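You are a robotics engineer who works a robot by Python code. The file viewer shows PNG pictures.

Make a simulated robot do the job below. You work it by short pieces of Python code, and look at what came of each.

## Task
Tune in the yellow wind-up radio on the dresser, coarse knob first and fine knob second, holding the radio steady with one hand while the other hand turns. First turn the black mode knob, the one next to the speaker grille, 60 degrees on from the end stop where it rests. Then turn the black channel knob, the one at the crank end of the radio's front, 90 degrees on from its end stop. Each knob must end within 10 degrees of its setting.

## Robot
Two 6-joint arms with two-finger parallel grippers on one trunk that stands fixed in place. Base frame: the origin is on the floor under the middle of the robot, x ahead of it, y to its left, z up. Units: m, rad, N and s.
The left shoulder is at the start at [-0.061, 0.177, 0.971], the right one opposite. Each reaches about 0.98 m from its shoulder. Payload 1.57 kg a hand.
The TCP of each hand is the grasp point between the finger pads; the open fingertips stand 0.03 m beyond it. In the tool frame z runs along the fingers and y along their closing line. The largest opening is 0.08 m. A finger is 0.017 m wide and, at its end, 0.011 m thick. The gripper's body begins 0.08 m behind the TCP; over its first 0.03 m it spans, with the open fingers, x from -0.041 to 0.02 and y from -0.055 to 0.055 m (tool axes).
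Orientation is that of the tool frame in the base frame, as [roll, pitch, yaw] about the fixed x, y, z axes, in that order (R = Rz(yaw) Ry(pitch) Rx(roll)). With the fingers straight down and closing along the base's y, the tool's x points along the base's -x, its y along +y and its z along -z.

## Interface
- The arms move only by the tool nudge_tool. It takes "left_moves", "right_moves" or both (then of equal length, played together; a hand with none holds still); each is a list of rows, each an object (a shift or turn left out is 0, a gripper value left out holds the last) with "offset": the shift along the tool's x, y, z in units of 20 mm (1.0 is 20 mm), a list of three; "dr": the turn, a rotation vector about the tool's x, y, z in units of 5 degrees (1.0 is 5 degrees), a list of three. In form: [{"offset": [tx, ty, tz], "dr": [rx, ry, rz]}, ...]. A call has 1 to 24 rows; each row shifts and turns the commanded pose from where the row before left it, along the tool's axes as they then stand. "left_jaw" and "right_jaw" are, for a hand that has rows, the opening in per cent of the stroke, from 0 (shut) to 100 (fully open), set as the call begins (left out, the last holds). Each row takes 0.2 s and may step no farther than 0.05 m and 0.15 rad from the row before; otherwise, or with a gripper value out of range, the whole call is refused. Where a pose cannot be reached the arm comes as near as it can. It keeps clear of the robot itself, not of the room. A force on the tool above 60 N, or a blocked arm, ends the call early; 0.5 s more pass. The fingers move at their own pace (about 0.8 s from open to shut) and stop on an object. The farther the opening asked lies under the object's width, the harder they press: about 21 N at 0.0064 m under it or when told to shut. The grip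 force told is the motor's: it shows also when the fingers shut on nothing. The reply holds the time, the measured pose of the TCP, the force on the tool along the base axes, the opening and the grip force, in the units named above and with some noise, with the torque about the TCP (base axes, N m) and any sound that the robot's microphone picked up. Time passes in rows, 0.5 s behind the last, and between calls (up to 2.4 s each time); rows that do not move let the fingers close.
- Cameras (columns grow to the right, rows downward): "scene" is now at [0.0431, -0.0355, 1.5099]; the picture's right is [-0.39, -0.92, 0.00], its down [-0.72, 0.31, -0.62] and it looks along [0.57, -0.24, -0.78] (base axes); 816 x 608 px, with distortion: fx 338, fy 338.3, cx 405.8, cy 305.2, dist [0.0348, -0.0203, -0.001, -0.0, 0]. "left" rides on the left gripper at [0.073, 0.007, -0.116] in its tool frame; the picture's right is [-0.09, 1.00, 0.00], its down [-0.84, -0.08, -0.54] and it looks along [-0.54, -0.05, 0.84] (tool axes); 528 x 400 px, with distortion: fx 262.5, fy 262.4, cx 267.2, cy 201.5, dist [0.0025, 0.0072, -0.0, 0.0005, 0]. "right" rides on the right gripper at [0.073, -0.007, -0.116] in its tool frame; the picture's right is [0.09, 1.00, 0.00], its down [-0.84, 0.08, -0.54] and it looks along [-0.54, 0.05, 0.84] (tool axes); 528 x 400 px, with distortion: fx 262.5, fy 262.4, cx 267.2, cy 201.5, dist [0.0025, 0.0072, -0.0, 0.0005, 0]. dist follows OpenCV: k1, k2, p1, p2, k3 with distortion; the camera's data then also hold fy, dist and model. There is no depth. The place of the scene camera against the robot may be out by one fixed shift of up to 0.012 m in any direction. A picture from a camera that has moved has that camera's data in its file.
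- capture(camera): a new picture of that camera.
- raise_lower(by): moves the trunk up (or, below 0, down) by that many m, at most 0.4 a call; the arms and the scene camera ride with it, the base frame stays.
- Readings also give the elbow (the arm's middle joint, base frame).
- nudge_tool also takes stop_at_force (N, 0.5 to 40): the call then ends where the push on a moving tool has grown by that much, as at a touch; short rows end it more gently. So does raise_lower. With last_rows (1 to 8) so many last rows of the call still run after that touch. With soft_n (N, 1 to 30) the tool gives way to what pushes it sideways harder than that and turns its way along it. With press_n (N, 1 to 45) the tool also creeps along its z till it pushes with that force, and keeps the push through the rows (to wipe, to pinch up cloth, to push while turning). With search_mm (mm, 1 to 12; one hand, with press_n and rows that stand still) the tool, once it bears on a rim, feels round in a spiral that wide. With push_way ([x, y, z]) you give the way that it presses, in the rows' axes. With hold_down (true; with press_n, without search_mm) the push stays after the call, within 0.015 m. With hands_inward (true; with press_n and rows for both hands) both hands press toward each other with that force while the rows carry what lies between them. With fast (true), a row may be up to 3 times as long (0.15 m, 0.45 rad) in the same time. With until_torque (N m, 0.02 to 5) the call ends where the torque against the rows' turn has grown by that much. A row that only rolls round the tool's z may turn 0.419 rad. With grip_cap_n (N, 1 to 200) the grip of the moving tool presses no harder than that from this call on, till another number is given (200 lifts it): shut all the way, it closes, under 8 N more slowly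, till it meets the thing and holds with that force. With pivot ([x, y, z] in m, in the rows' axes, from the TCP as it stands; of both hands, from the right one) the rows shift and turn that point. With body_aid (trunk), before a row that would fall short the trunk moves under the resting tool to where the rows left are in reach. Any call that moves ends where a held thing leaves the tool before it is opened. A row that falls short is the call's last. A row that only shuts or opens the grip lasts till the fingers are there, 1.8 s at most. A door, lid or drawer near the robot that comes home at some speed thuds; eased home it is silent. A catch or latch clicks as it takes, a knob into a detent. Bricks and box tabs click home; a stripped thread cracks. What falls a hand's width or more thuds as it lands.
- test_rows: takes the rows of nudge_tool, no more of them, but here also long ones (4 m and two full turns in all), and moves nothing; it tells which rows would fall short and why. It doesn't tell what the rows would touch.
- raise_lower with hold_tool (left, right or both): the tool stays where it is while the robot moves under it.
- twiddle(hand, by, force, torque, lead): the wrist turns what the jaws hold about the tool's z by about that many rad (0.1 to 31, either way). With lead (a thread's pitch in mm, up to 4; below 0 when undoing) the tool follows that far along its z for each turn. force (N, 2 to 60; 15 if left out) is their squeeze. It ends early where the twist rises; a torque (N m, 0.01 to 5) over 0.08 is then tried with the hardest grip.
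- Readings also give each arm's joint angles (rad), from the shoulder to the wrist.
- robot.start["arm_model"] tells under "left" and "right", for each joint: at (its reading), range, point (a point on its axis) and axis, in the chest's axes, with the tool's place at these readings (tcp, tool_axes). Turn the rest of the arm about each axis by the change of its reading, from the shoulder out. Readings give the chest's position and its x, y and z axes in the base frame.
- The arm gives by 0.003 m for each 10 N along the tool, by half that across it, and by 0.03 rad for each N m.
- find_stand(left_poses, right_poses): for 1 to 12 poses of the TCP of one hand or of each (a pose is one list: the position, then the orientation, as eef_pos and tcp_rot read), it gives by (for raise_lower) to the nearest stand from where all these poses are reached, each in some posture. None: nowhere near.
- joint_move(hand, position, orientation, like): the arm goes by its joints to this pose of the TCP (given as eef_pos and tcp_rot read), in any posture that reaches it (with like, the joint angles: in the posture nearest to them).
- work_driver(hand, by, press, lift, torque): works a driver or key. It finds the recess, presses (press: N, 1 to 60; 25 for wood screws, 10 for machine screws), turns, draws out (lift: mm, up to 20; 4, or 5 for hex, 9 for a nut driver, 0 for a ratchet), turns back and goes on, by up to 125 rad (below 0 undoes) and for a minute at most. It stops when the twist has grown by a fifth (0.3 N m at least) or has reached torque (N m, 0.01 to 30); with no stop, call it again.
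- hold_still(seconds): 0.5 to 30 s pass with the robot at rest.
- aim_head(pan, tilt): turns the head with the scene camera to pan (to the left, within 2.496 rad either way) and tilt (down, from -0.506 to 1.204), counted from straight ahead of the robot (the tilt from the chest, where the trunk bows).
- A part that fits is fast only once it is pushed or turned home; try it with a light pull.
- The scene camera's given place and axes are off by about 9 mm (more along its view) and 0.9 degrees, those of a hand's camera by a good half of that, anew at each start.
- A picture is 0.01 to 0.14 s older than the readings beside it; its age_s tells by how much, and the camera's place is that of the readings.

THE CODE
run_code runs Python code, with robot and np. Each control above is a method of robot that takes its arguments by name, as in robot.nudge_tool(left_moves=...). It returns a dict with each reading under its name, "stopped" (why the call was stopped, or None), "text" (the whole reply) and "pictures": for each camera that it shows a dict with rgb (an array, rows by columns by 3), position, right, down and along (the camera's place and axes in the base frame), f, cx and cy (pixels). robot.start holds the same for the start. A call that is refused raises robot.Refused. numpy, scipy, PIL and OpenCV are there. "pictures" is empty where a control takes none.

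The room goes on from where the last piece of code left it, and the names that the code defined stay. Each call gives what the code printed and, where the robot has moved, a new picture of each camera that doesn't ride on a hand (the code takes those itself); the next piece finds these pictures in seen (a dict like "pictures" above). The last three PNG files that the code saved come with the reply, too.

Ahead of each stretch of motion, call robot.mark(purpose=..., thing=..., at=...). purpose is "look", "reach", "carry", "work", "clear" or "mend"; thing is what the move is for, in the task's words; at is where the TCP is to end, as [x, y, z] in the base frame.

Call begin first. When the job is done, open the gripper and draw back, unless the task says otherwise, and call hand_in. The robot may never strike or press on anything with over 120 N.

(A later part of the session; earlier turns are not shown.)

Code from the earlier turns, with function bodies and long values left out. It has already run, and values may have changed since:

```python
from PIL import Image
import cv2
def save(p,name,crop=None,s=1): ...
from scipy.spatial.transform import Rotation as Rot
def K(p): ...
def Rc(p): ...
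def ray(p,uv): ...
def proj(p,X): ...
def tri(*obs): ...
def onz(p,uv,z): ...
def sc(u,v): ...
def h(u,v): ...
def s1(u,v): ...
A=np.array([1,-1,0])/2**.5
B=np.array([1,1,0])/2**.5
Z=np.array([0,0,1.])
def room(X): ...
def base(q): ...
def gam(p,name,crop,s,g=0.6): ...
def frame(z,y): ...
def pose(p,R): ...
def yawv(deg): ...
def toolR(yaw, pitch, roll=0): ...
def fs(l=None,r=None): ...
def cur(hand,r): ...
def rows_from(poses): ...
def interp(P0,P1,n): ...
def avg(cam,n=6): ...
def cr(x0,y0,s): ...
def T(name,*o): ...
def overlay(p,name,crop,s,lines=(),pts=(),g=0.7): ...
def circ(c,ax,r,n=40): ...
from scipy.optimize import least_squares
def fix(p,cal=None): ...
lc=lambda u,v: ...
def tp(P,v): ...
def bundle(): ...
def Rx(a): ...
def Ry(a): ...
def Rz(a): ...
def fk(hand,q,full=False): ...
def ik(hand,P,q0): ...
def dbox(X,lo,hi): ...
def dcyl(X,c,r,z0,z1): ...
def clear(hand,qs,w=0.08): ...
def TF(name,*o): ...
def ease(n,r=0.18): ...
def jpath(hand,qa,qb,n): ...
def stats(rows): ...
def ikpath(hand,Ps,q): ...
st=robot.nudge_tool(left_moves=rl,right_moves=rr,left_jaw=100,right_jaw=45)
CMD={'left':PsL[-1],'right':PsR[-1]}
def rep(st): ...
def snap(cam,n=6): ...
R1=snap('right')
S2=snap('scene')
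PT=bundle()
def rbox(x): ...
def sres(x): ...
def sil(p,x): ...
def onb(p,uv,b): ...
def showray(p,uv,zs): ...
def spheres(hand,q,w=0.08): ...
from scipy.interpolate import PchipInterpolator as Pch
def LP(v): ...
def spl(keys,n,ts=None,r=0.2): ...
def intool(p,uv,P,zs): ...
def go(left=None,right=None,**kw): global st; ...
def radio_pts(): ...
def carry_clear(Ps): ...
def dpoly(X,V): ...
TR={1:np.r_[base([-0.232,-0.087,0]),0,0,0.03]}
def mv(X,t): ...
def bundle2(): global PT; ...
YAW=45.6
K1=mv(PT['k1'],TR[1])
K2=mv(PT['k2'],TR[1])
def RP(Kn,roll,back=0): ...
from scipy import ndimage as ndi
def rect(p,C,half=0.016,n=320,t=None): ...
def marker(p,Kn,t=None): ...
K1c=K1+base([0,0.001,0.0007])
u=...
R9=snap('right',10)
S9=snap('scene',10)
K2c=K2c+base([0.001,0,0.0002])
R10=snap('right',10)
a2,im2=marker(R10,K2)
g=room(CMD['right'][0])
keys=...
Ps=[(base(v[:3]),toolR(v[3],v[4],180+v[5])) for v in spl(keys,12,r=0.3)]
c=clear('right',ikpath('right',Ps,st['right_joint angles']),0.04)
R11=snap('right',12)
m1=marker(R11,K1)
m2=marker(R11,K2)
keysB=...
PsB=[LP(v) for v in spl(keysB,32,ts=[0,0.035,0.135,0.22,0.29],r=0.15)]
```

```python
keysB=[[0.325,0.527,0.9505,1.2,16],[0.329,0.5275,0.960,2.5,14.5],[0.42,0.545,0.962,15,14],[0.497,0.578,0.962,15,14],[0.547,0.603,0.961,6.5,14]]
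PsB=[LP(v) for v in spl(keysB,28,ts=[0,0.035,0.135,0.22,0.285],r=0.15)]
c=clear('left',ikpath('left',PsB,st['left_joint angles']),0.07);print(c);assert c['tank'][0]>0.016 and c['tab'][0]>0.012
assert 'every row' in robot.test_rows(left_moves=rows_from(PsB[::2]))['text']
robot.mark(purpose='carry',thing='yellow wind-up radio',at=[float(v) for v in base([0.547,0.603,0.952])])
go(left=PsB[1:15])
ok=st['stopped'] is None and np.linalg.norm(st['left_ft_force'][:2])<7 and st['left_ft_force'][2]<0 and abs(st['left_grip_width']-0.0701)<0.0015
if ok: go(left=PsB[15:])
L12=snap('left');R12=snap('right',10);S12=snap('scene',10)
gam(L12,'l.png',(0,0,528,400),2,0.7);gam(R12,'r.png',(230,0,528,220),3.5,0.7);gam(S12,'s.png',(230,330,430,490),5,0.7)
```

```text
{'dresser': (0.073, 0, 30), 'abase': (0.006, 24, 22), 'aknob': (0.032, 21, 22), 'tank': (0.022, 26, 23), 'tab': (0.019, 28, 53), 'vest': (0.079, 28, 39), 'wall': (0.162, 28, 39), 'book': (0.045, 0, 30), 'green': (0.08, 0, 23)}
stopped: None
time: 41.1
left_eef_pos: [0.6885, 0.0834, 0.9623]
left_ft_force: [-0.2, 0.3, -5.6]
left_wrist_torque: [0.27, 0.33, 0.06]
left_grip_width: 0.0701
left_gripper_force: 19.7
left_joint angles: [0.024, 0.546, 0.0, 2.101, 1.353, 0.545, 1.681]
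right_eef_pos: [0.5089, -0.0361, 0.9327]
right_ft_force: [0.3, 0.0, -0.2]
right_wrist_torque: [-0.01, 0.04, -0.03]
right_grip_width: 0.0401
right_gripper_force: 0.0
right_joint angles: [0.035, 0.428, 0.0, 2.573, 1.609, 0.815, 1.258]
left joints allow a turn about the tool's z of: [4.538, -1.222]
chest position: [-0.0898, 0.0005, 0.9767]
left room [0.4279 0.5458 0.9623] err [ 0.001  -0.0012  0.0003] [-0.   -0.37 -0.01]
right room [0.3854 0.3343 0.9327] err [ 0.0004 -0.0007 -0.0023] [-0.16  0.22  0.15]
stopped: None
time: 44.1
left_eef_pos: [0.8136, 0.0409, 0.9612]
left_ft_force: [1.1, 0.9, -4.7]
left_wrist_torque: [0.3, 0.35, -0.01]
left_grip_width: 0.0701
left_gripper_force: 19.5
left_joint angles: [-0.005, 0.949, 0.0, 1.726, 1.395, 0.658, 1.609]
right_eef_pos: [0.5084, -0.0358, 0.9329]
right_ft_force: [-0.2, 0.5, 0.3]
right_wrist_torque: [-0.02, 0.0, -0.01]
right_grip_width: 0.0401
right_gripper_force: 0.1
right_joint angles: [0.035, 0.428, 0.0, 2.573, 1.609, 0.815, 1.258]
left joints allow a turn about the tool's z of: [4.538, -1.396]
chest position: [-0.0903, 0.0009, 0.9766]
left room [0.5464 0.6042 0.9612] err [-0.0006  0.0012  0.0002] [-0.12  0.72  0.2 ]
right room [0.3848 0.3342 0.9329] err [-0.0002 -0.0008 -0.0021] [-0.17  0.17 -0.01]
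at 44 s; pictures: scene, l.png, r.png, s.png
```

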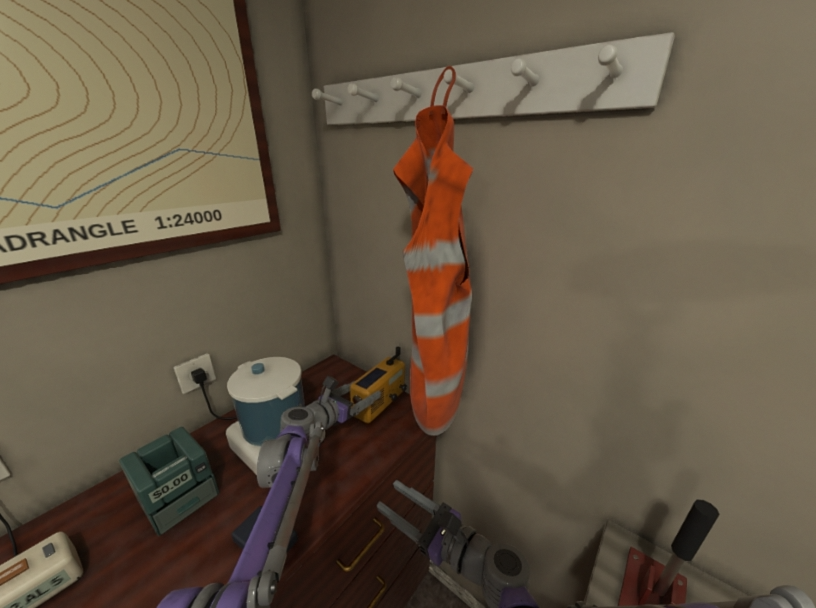

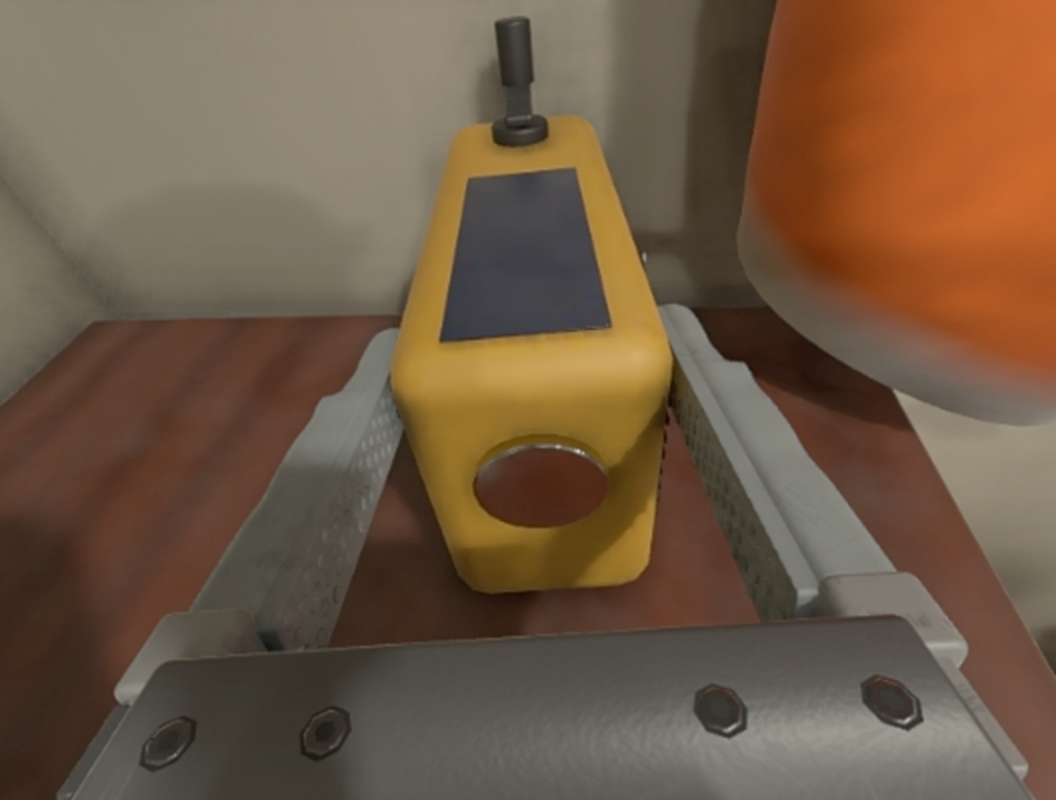

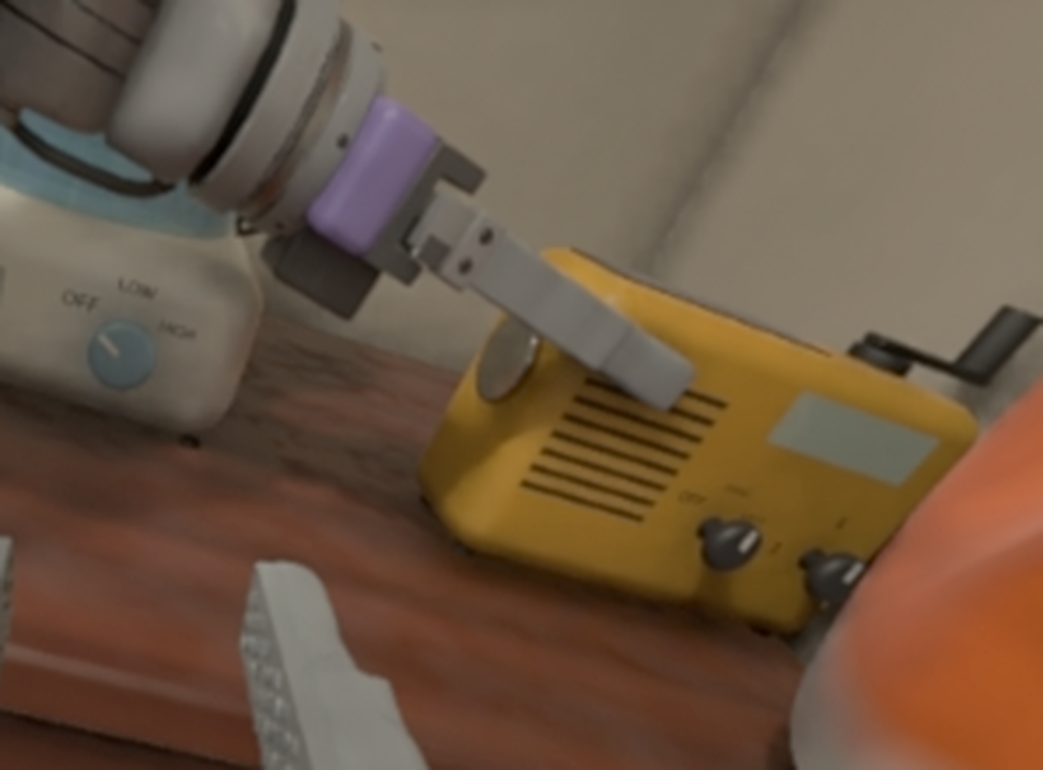

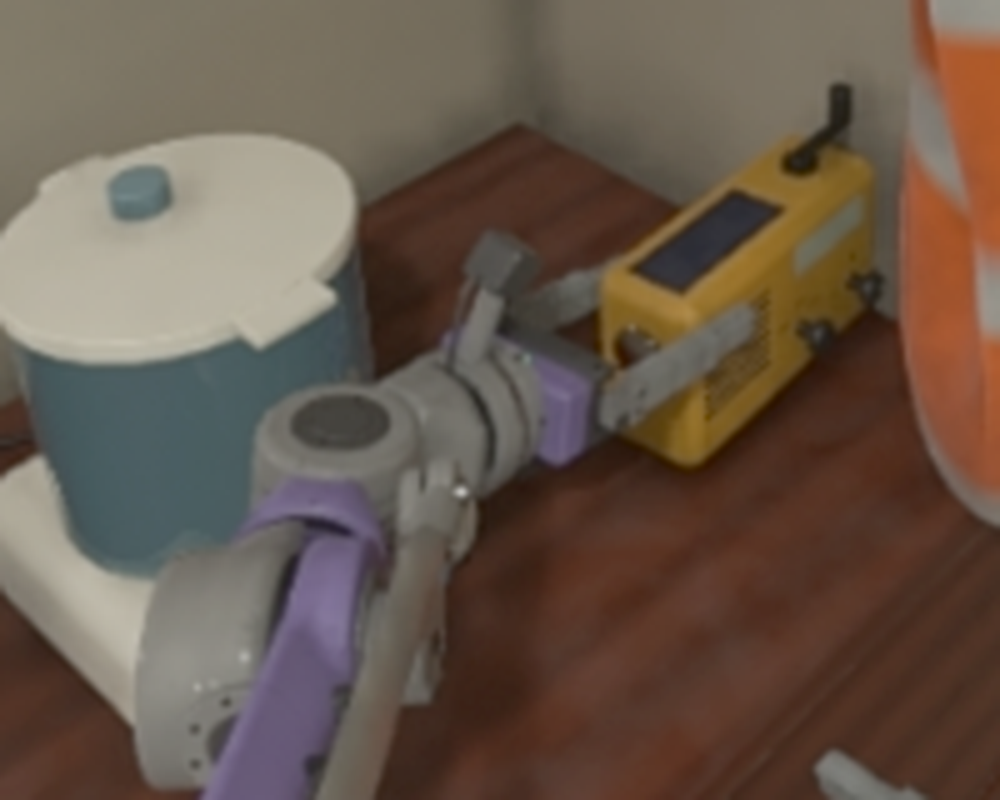

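```python
kd=[0.5455,0.603,0.952,6.5,13.5]
go(left=interp(CMD['left'],LP(kd),4)[1:]+[LP(kd)]*2)
R13=snap('right',8);gam(R13,'r.png',(230,0,528,220),3.5,0.7)
keysO=[kd,[0.528,0.602,0.957,12,14],[0.507,0.597,0.965,17,14.5],[0.475,0.578,0.975,21,15],[0.39,0.525,1.0,24,15]]
PsO=[LP(v) for v in spl(keysO,16,ts=[0,0.03,0.06,0.1,0.19],r=0.25)]
print(clear('left',ikpath('left',PsO,st['left_joint angles']),0.08))
P0=LP(kd);Q=Rz(np.radians(-45+6.5))
for P in PsO[:11]:
    out=[]
    for sy in (1,-1):
        X=(np.array([tp(P,(x,sy*y,z)) for x in(-.0085,.0085) for y in(.0401,.051) for z in np.linspace(-0.07,0.03,51)])-P0[0])@Q
        out.append(dbox(X,[-0.015,-0.035,-0.09],[0.172,0.035,0.021]).min())
    print(room(P[0]),np.round(out,4))
```

```text
stopped: None
time: 45.4
left_eef_pos: [0.812, 0.0431, 0.9542]
left_ft_force: [-3.4, 3.0, 1.7]
left_mean force: [-4.09, 3.76, 2.2]
left_wrist_torque: [-0.33, -0.24, -0.04]
left_grip_width: 0.0701
left_gripper_force: 19.8
left_joint angles: [0.0, 0.958, 0.0, 1.754, 1.424, 0.665, 1.588]
right_eef_pos: [0.5076, -0.0363, 0.9331]
right_ft_force: [0.3, -0.2, 0.2]
right_mean force: [-0.49, -0.23, 0.51]
right_wrist_torque: [0.0, -0.03, 0.02]
right_grip_width: 0.0401
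right_gripper_force: 0.1
right_joint angles: [0.035, 0.428, 0.0, 2.573, 1.609, 0.815, 1.258]
left joints allow a turn about the tool's z of: [4.538, -1.396]
chest position: [-0.0908, 0.0009, 0.9766]
left room [0.5437 0.6046 0.9542] err [-0.0018  0.0016  0.0022] [-0.14  1.31  0.03]
right room [0.3846 0.3333 0.9331] err [-0.0004 -0.0017 -0.0019] [-0.34  0.19 -0.02]
{'dresser': (0.07, 0, 30), 'abase': (-0.001, 0, 23), 'aknob': (0.034, 4, 23), 'tank': (0.019, 4, 23), 'tab': (0.028, 0, 53), 'vest': (0.075, 0, 39), 'wall': (0.162, 0, 39), 'book': (0.082, 0, 15), 'green': (0.113, 0, 15)}
[0.5455 0.603  0.952 ] [0.0051 0.0051]
[0.5445 0.603  0.9522] [0.0048 0.0051]
[0.5412 0.6029 0.953 ] [0.0039 0.0052]
[0.5355 0.6026 0.9547] [0.0025 0.0056]
[0.5269 0.6019 0.9574] [0.0007 0.0067]
[0.5161 0.5997 0.9615] [-0.0001  0.0078]
[0.5045 0.5961 0.9659] [0.0007 0.0088]
[0.4922 0.5893 0.9698] [0.0048 0.0183]
[0.4792 0.5807 0.9737] [0.0172 0.033 ]
[0.4656 0.5723 0.9778] [0.0326 0.0485]
[0.4515 0.5637 0.9821] [0.049  0.0645]
at 45 s; pictures: scene, r.png
```

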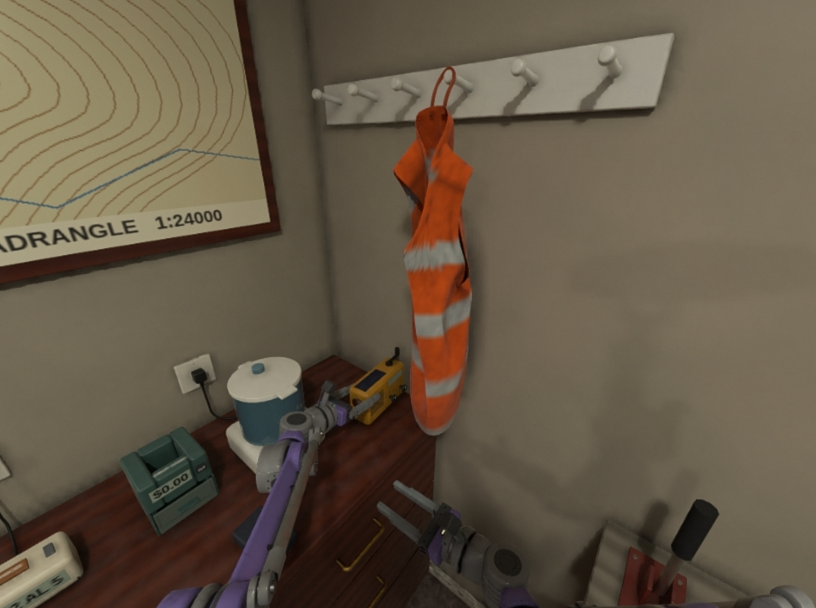

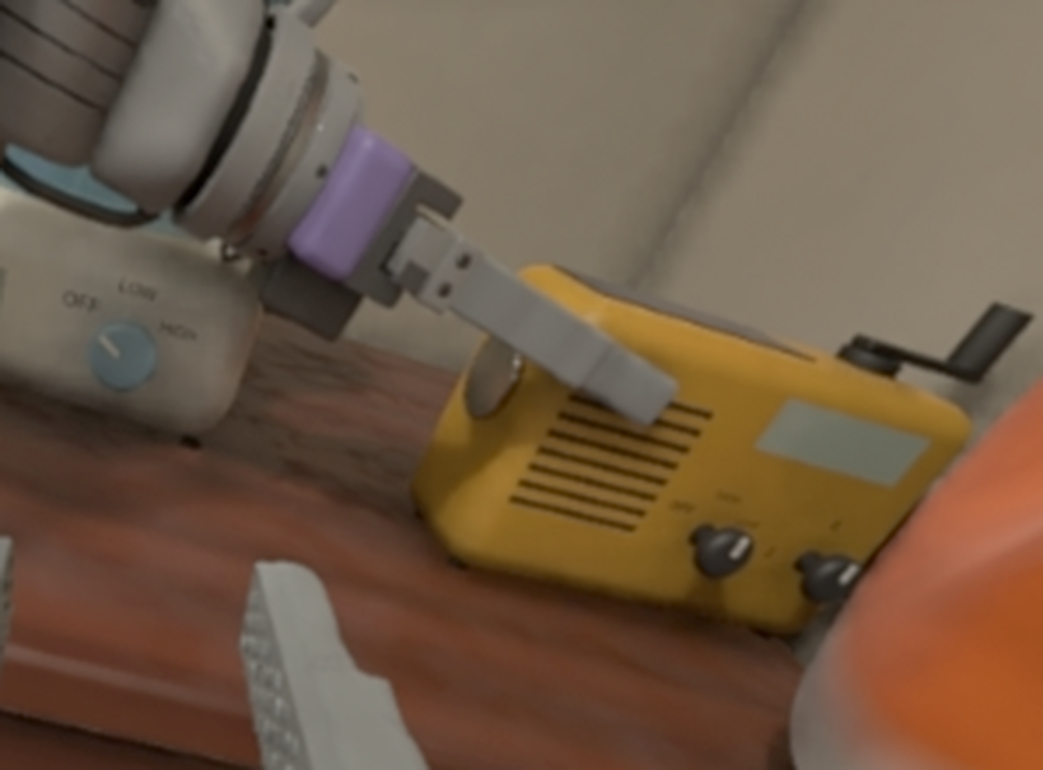

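```python
keysO=[kd,[0.528,0.6045,0.960,12,14.5],[0.507,0.600,0.967,17,15],[0.475,0.580,0.976,21,15],[0.39,0.525,1.0,24,15]]
PsO=[LP(v) for v in spl(keysO,16,ts=[0,0.03,0.06,0.1,0.19],r=0.25)]
c=clear('left',ikpath('left',PsO,st['left_joint angles']),0.08);print(c);assert c['tank'][0]>0.014
robot.mark(purpose='clear',thing='yellow wind-up radio',at=[float(v) for v in PsO[-1][0]])
go(left=[PsO[0]]*4+PsO[1:],left_jaw=100)
L14=snap('left',8);R14=snap('right',14);S14=snap('scene',12)
gam(R14,'r.png',(330,60,528,200),5.5,0.7);gam(L14,'l.png',(130,0,430,220),3.5,0.7)
Image.fromarray(np.vstack([np.clip((p['rgb'][330:570,100:460]/255.)**.7*255,0,255).astype(np.uint8) for p in (S2,S14)])).resize((900,1200),Image.LANCZOS).save('s.png')
```

```text
{'dresser': (0.07, 0, 30), 'abase': (-0.001, 0, 23), 'aknob': (0.038, 4, 23), 'tank': (0.016, 4, 23), 'tab': (0.028, 2, 54), 'vest': (0.075, 0, 39), 'wall': (0.162, 0, 39), 'book': (0.082, 0, 15), 'green': (0.113, 0, 15)}
stopped: None
time: 50.8
left_eef_pos: [0.6481, 0.0959, 1.0002]
left_ft_force: [-0.5, 0.7, 0.3]
left_wrist_torque: [-0.01, 0.01, -0.01]
left_grip_width: 0.0798
left_gripper_force: 0.0
left_joint angles: [-0.009, 0.347, 0.0, 2.094, 1.262, 0.368, 1.801]
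right_eef_pos: [0.5076, -0.0367, 0.933]
right_ft_force: [-0.1, -0.5, 1.0]
right_wrist_torque: [-0.03, -0.04, -0.01]
right_grip_width: 0.0401
right_gripper_force: 0.0
right_joint angles: [0.035, 0.428, 0.0, 2.573, 1.609, 0.815, 1.258]
left joints allow a turn about the tool's z of: [4.712, -1.222]
chest position: [-0.0902, 0.0006, 0.9766]
left room [0.3905 0.5261 1.0002] err [0.0005 0.0011 0.0002] [-0.2   0.29  0.14]
right room [0.3849 0.333  0.933 ] err [-0.0001 -0.002  -0.002 ] [-0.11  0.19  0.04]
at 51 s; pictures: scene, r.png, l.png, s.png
```

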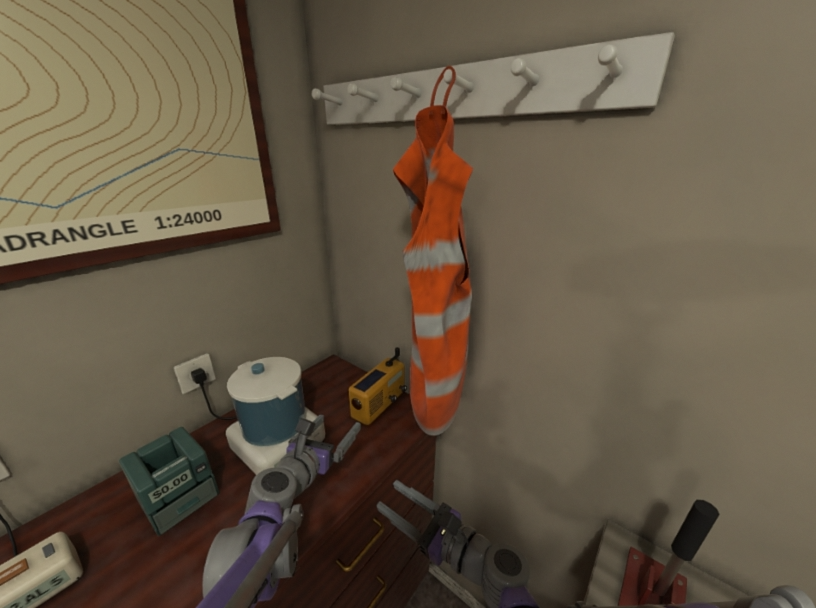

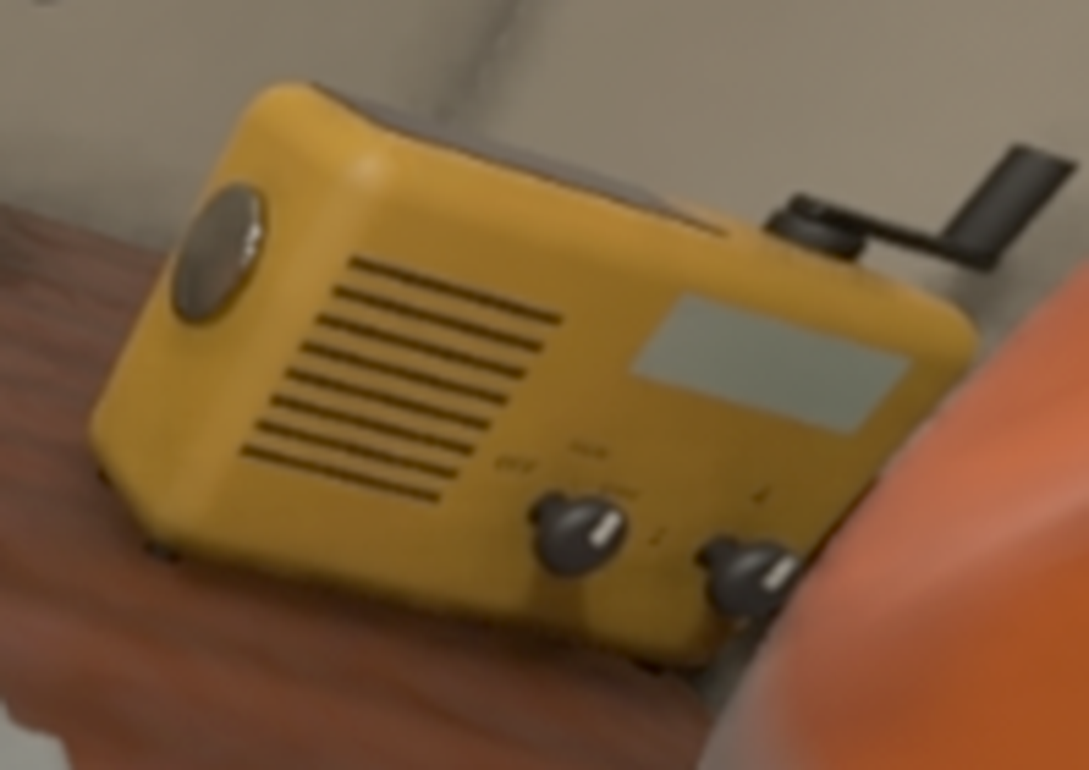

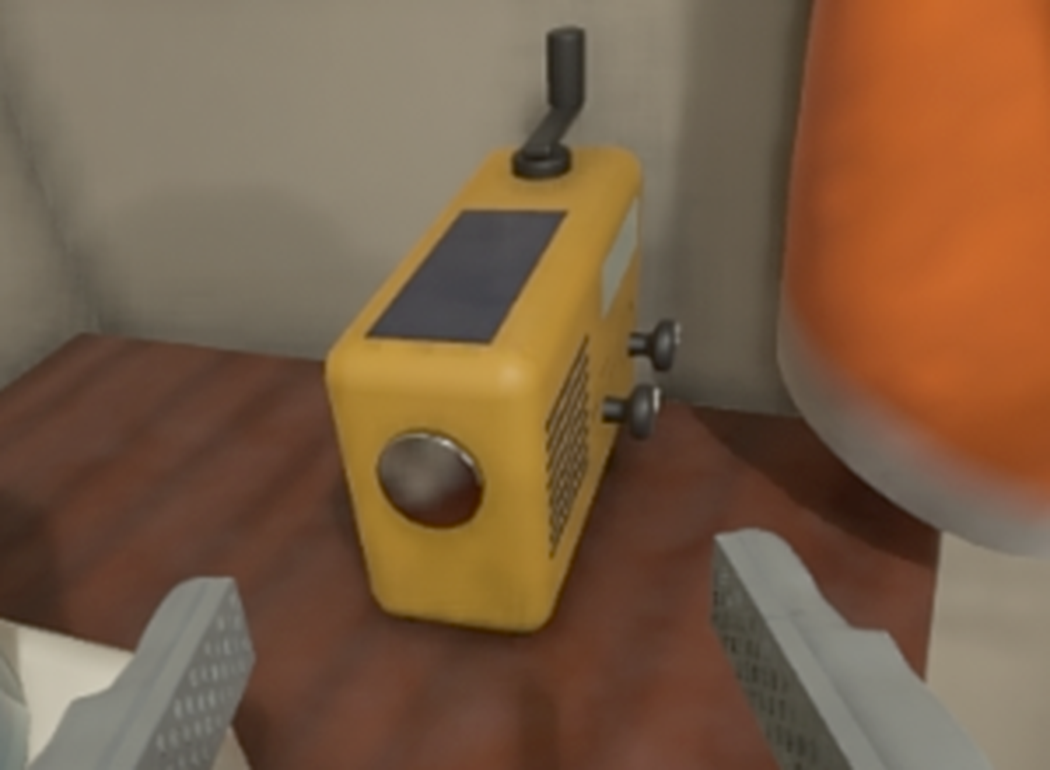

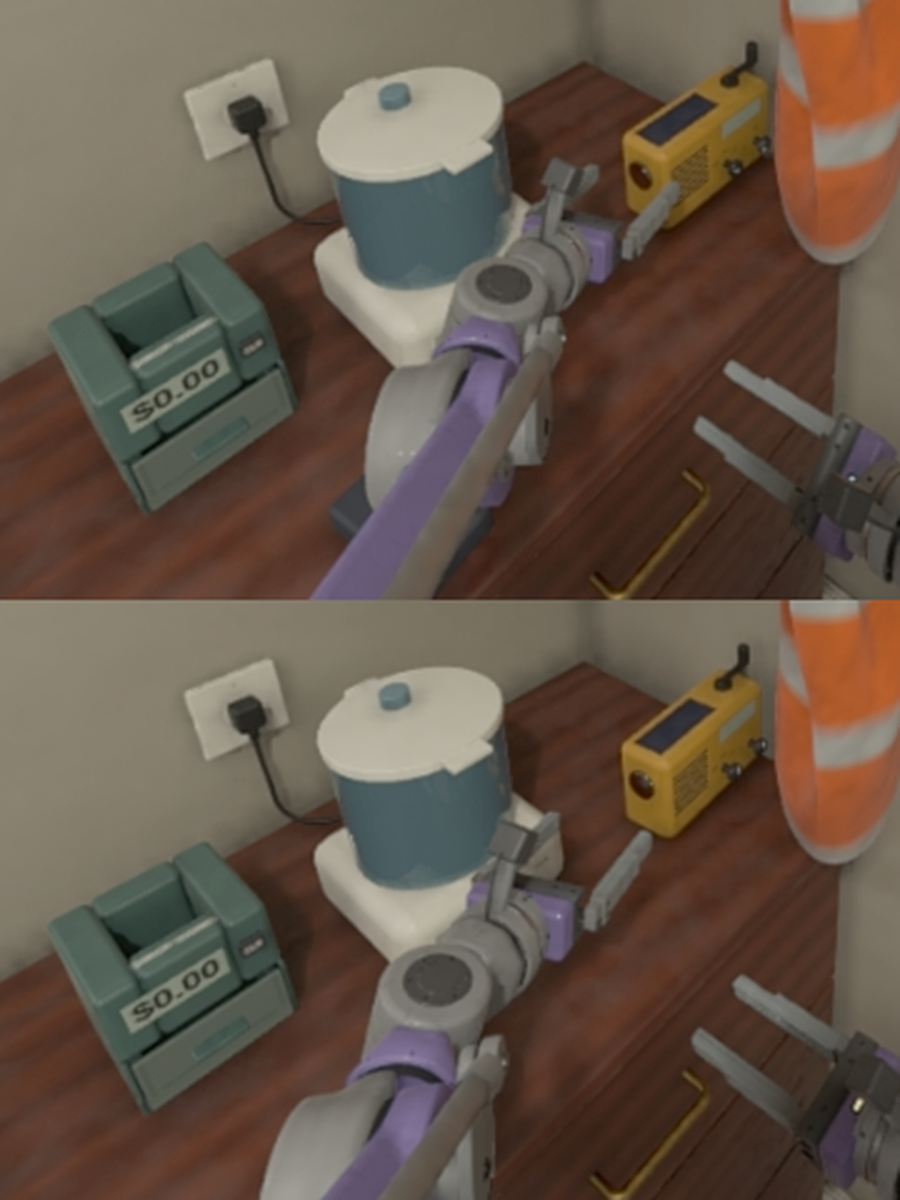

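```python
rf=cr(330,60,5.5);lf=cr(130,0,3.5)
ob=[('pFL',L14,lf(493,343)),('pBL',L14,lf(365,336)),('pFR',L14,lf(568,211)),('pBR',L14,lf(460,209)),('gTL',R14,rf(351,259)),('gTR',R14,rf(564,320)),('gBL',R14,rf(240,450)),('gBR',R14,rf(441,498)),('wBL',R14,rf(630,372)),('wTR',R14,rf(912,359)),('wBR',R14,rf(848,436)),('wTL',R14,rf(685,291))]
s=least_squares(lambda t:np.concatenate([proj(fix(p),mv(PT[n],t))[0]-uv for n,p,uv in ob]),np.zeros(6));t=s.x
print('shift',room(t[:3]),'turn',np.degrees(room(t[3:])),'res',np.abs(s.fun).max())
AX=Rot.from_rotvec(t[3:]).apply(B)
ms=[marker(R14,mv(PT[k],t),t) for k in('k1','k2')];print([m[0] for m in ms])
Image.fromarray(np.hstack([m[1] for m in ms])).save('m.png')
```

```text
shift [-0.0104 -0.0026  0.0005] turn [0.9865 0.0884 5.6129] res 0.6976284855927872
[-7.3, -9.5]
at 51 s; pictures: m.png
```

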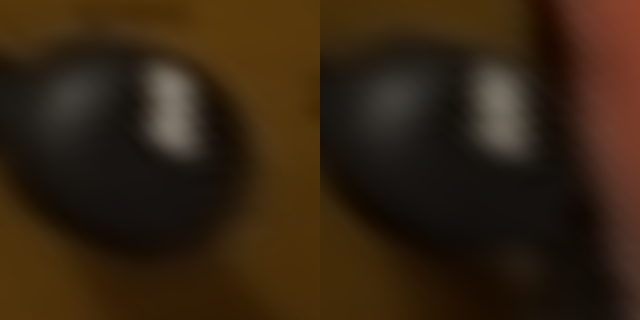

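```python
def marker_raw(p,Kn,t):
    Rr=Rot.from_rotvec(t[3:]).as_matrix();ax=Rr@B;C=Kn-ax*0.0055;q=fix(p)
    c=proj(q,C+Rr@Z*0.004)[0];S=10;x0,y0=int(c[0])-14,int(c[1])-14
    g=cv2.resize(((p['rgb'][y0:y0+29,x0:x0+29,2]/255.)**2.2).astype(np.float32),None,fx=S,fy=S,interpolation=cv2.INTER_LANCZOS4)
    yy,xx=np.mgrid[:29*S,:29*S];ins=np.hypot(xx-145,yy-145)<45
    lab,k=ndi.label(g>g[ins].max()*0.5);m=lab==lab[ins][g[ins].argmax()]
    P=np.c_[(xx[m]+.5)/S-.5+x0,(yy[m]+.5)/S-.5+y0];w,v=np.linalg.eigh(np.cov(P.T));E=[]
    for sg in(-1,1):
        o,d=ray(q,P.mean(0)+sg*2*v[:,1]);E.append(o+d*((C-o)@ax)/(d@ax))
    d=E[1]-E[0];return round(float(np.degrees(np.arctan((d@Rr@A)/(d@Rr@Z)))),1)
print('final',[marker_raw(R14,mv(PT[k],t),t) for k in('k1','k2')])
print('close view',[marker_raw(R11,mv(PT[k],TR[1]),TR[1]) for k in('k1','k2')])
print('start, far view',[marker_raw(R1,PT[k],np.zeros(6)) for k in('k1','k2')])
```

```text
final [-0.7, -1.8]
close view [-1.7, 0.6]
start, far view [-61.9, -88.2]
at 51 s; pictures: none, as the robot has not moved
```

Request:
hand_in()

```text
Handed in.
```

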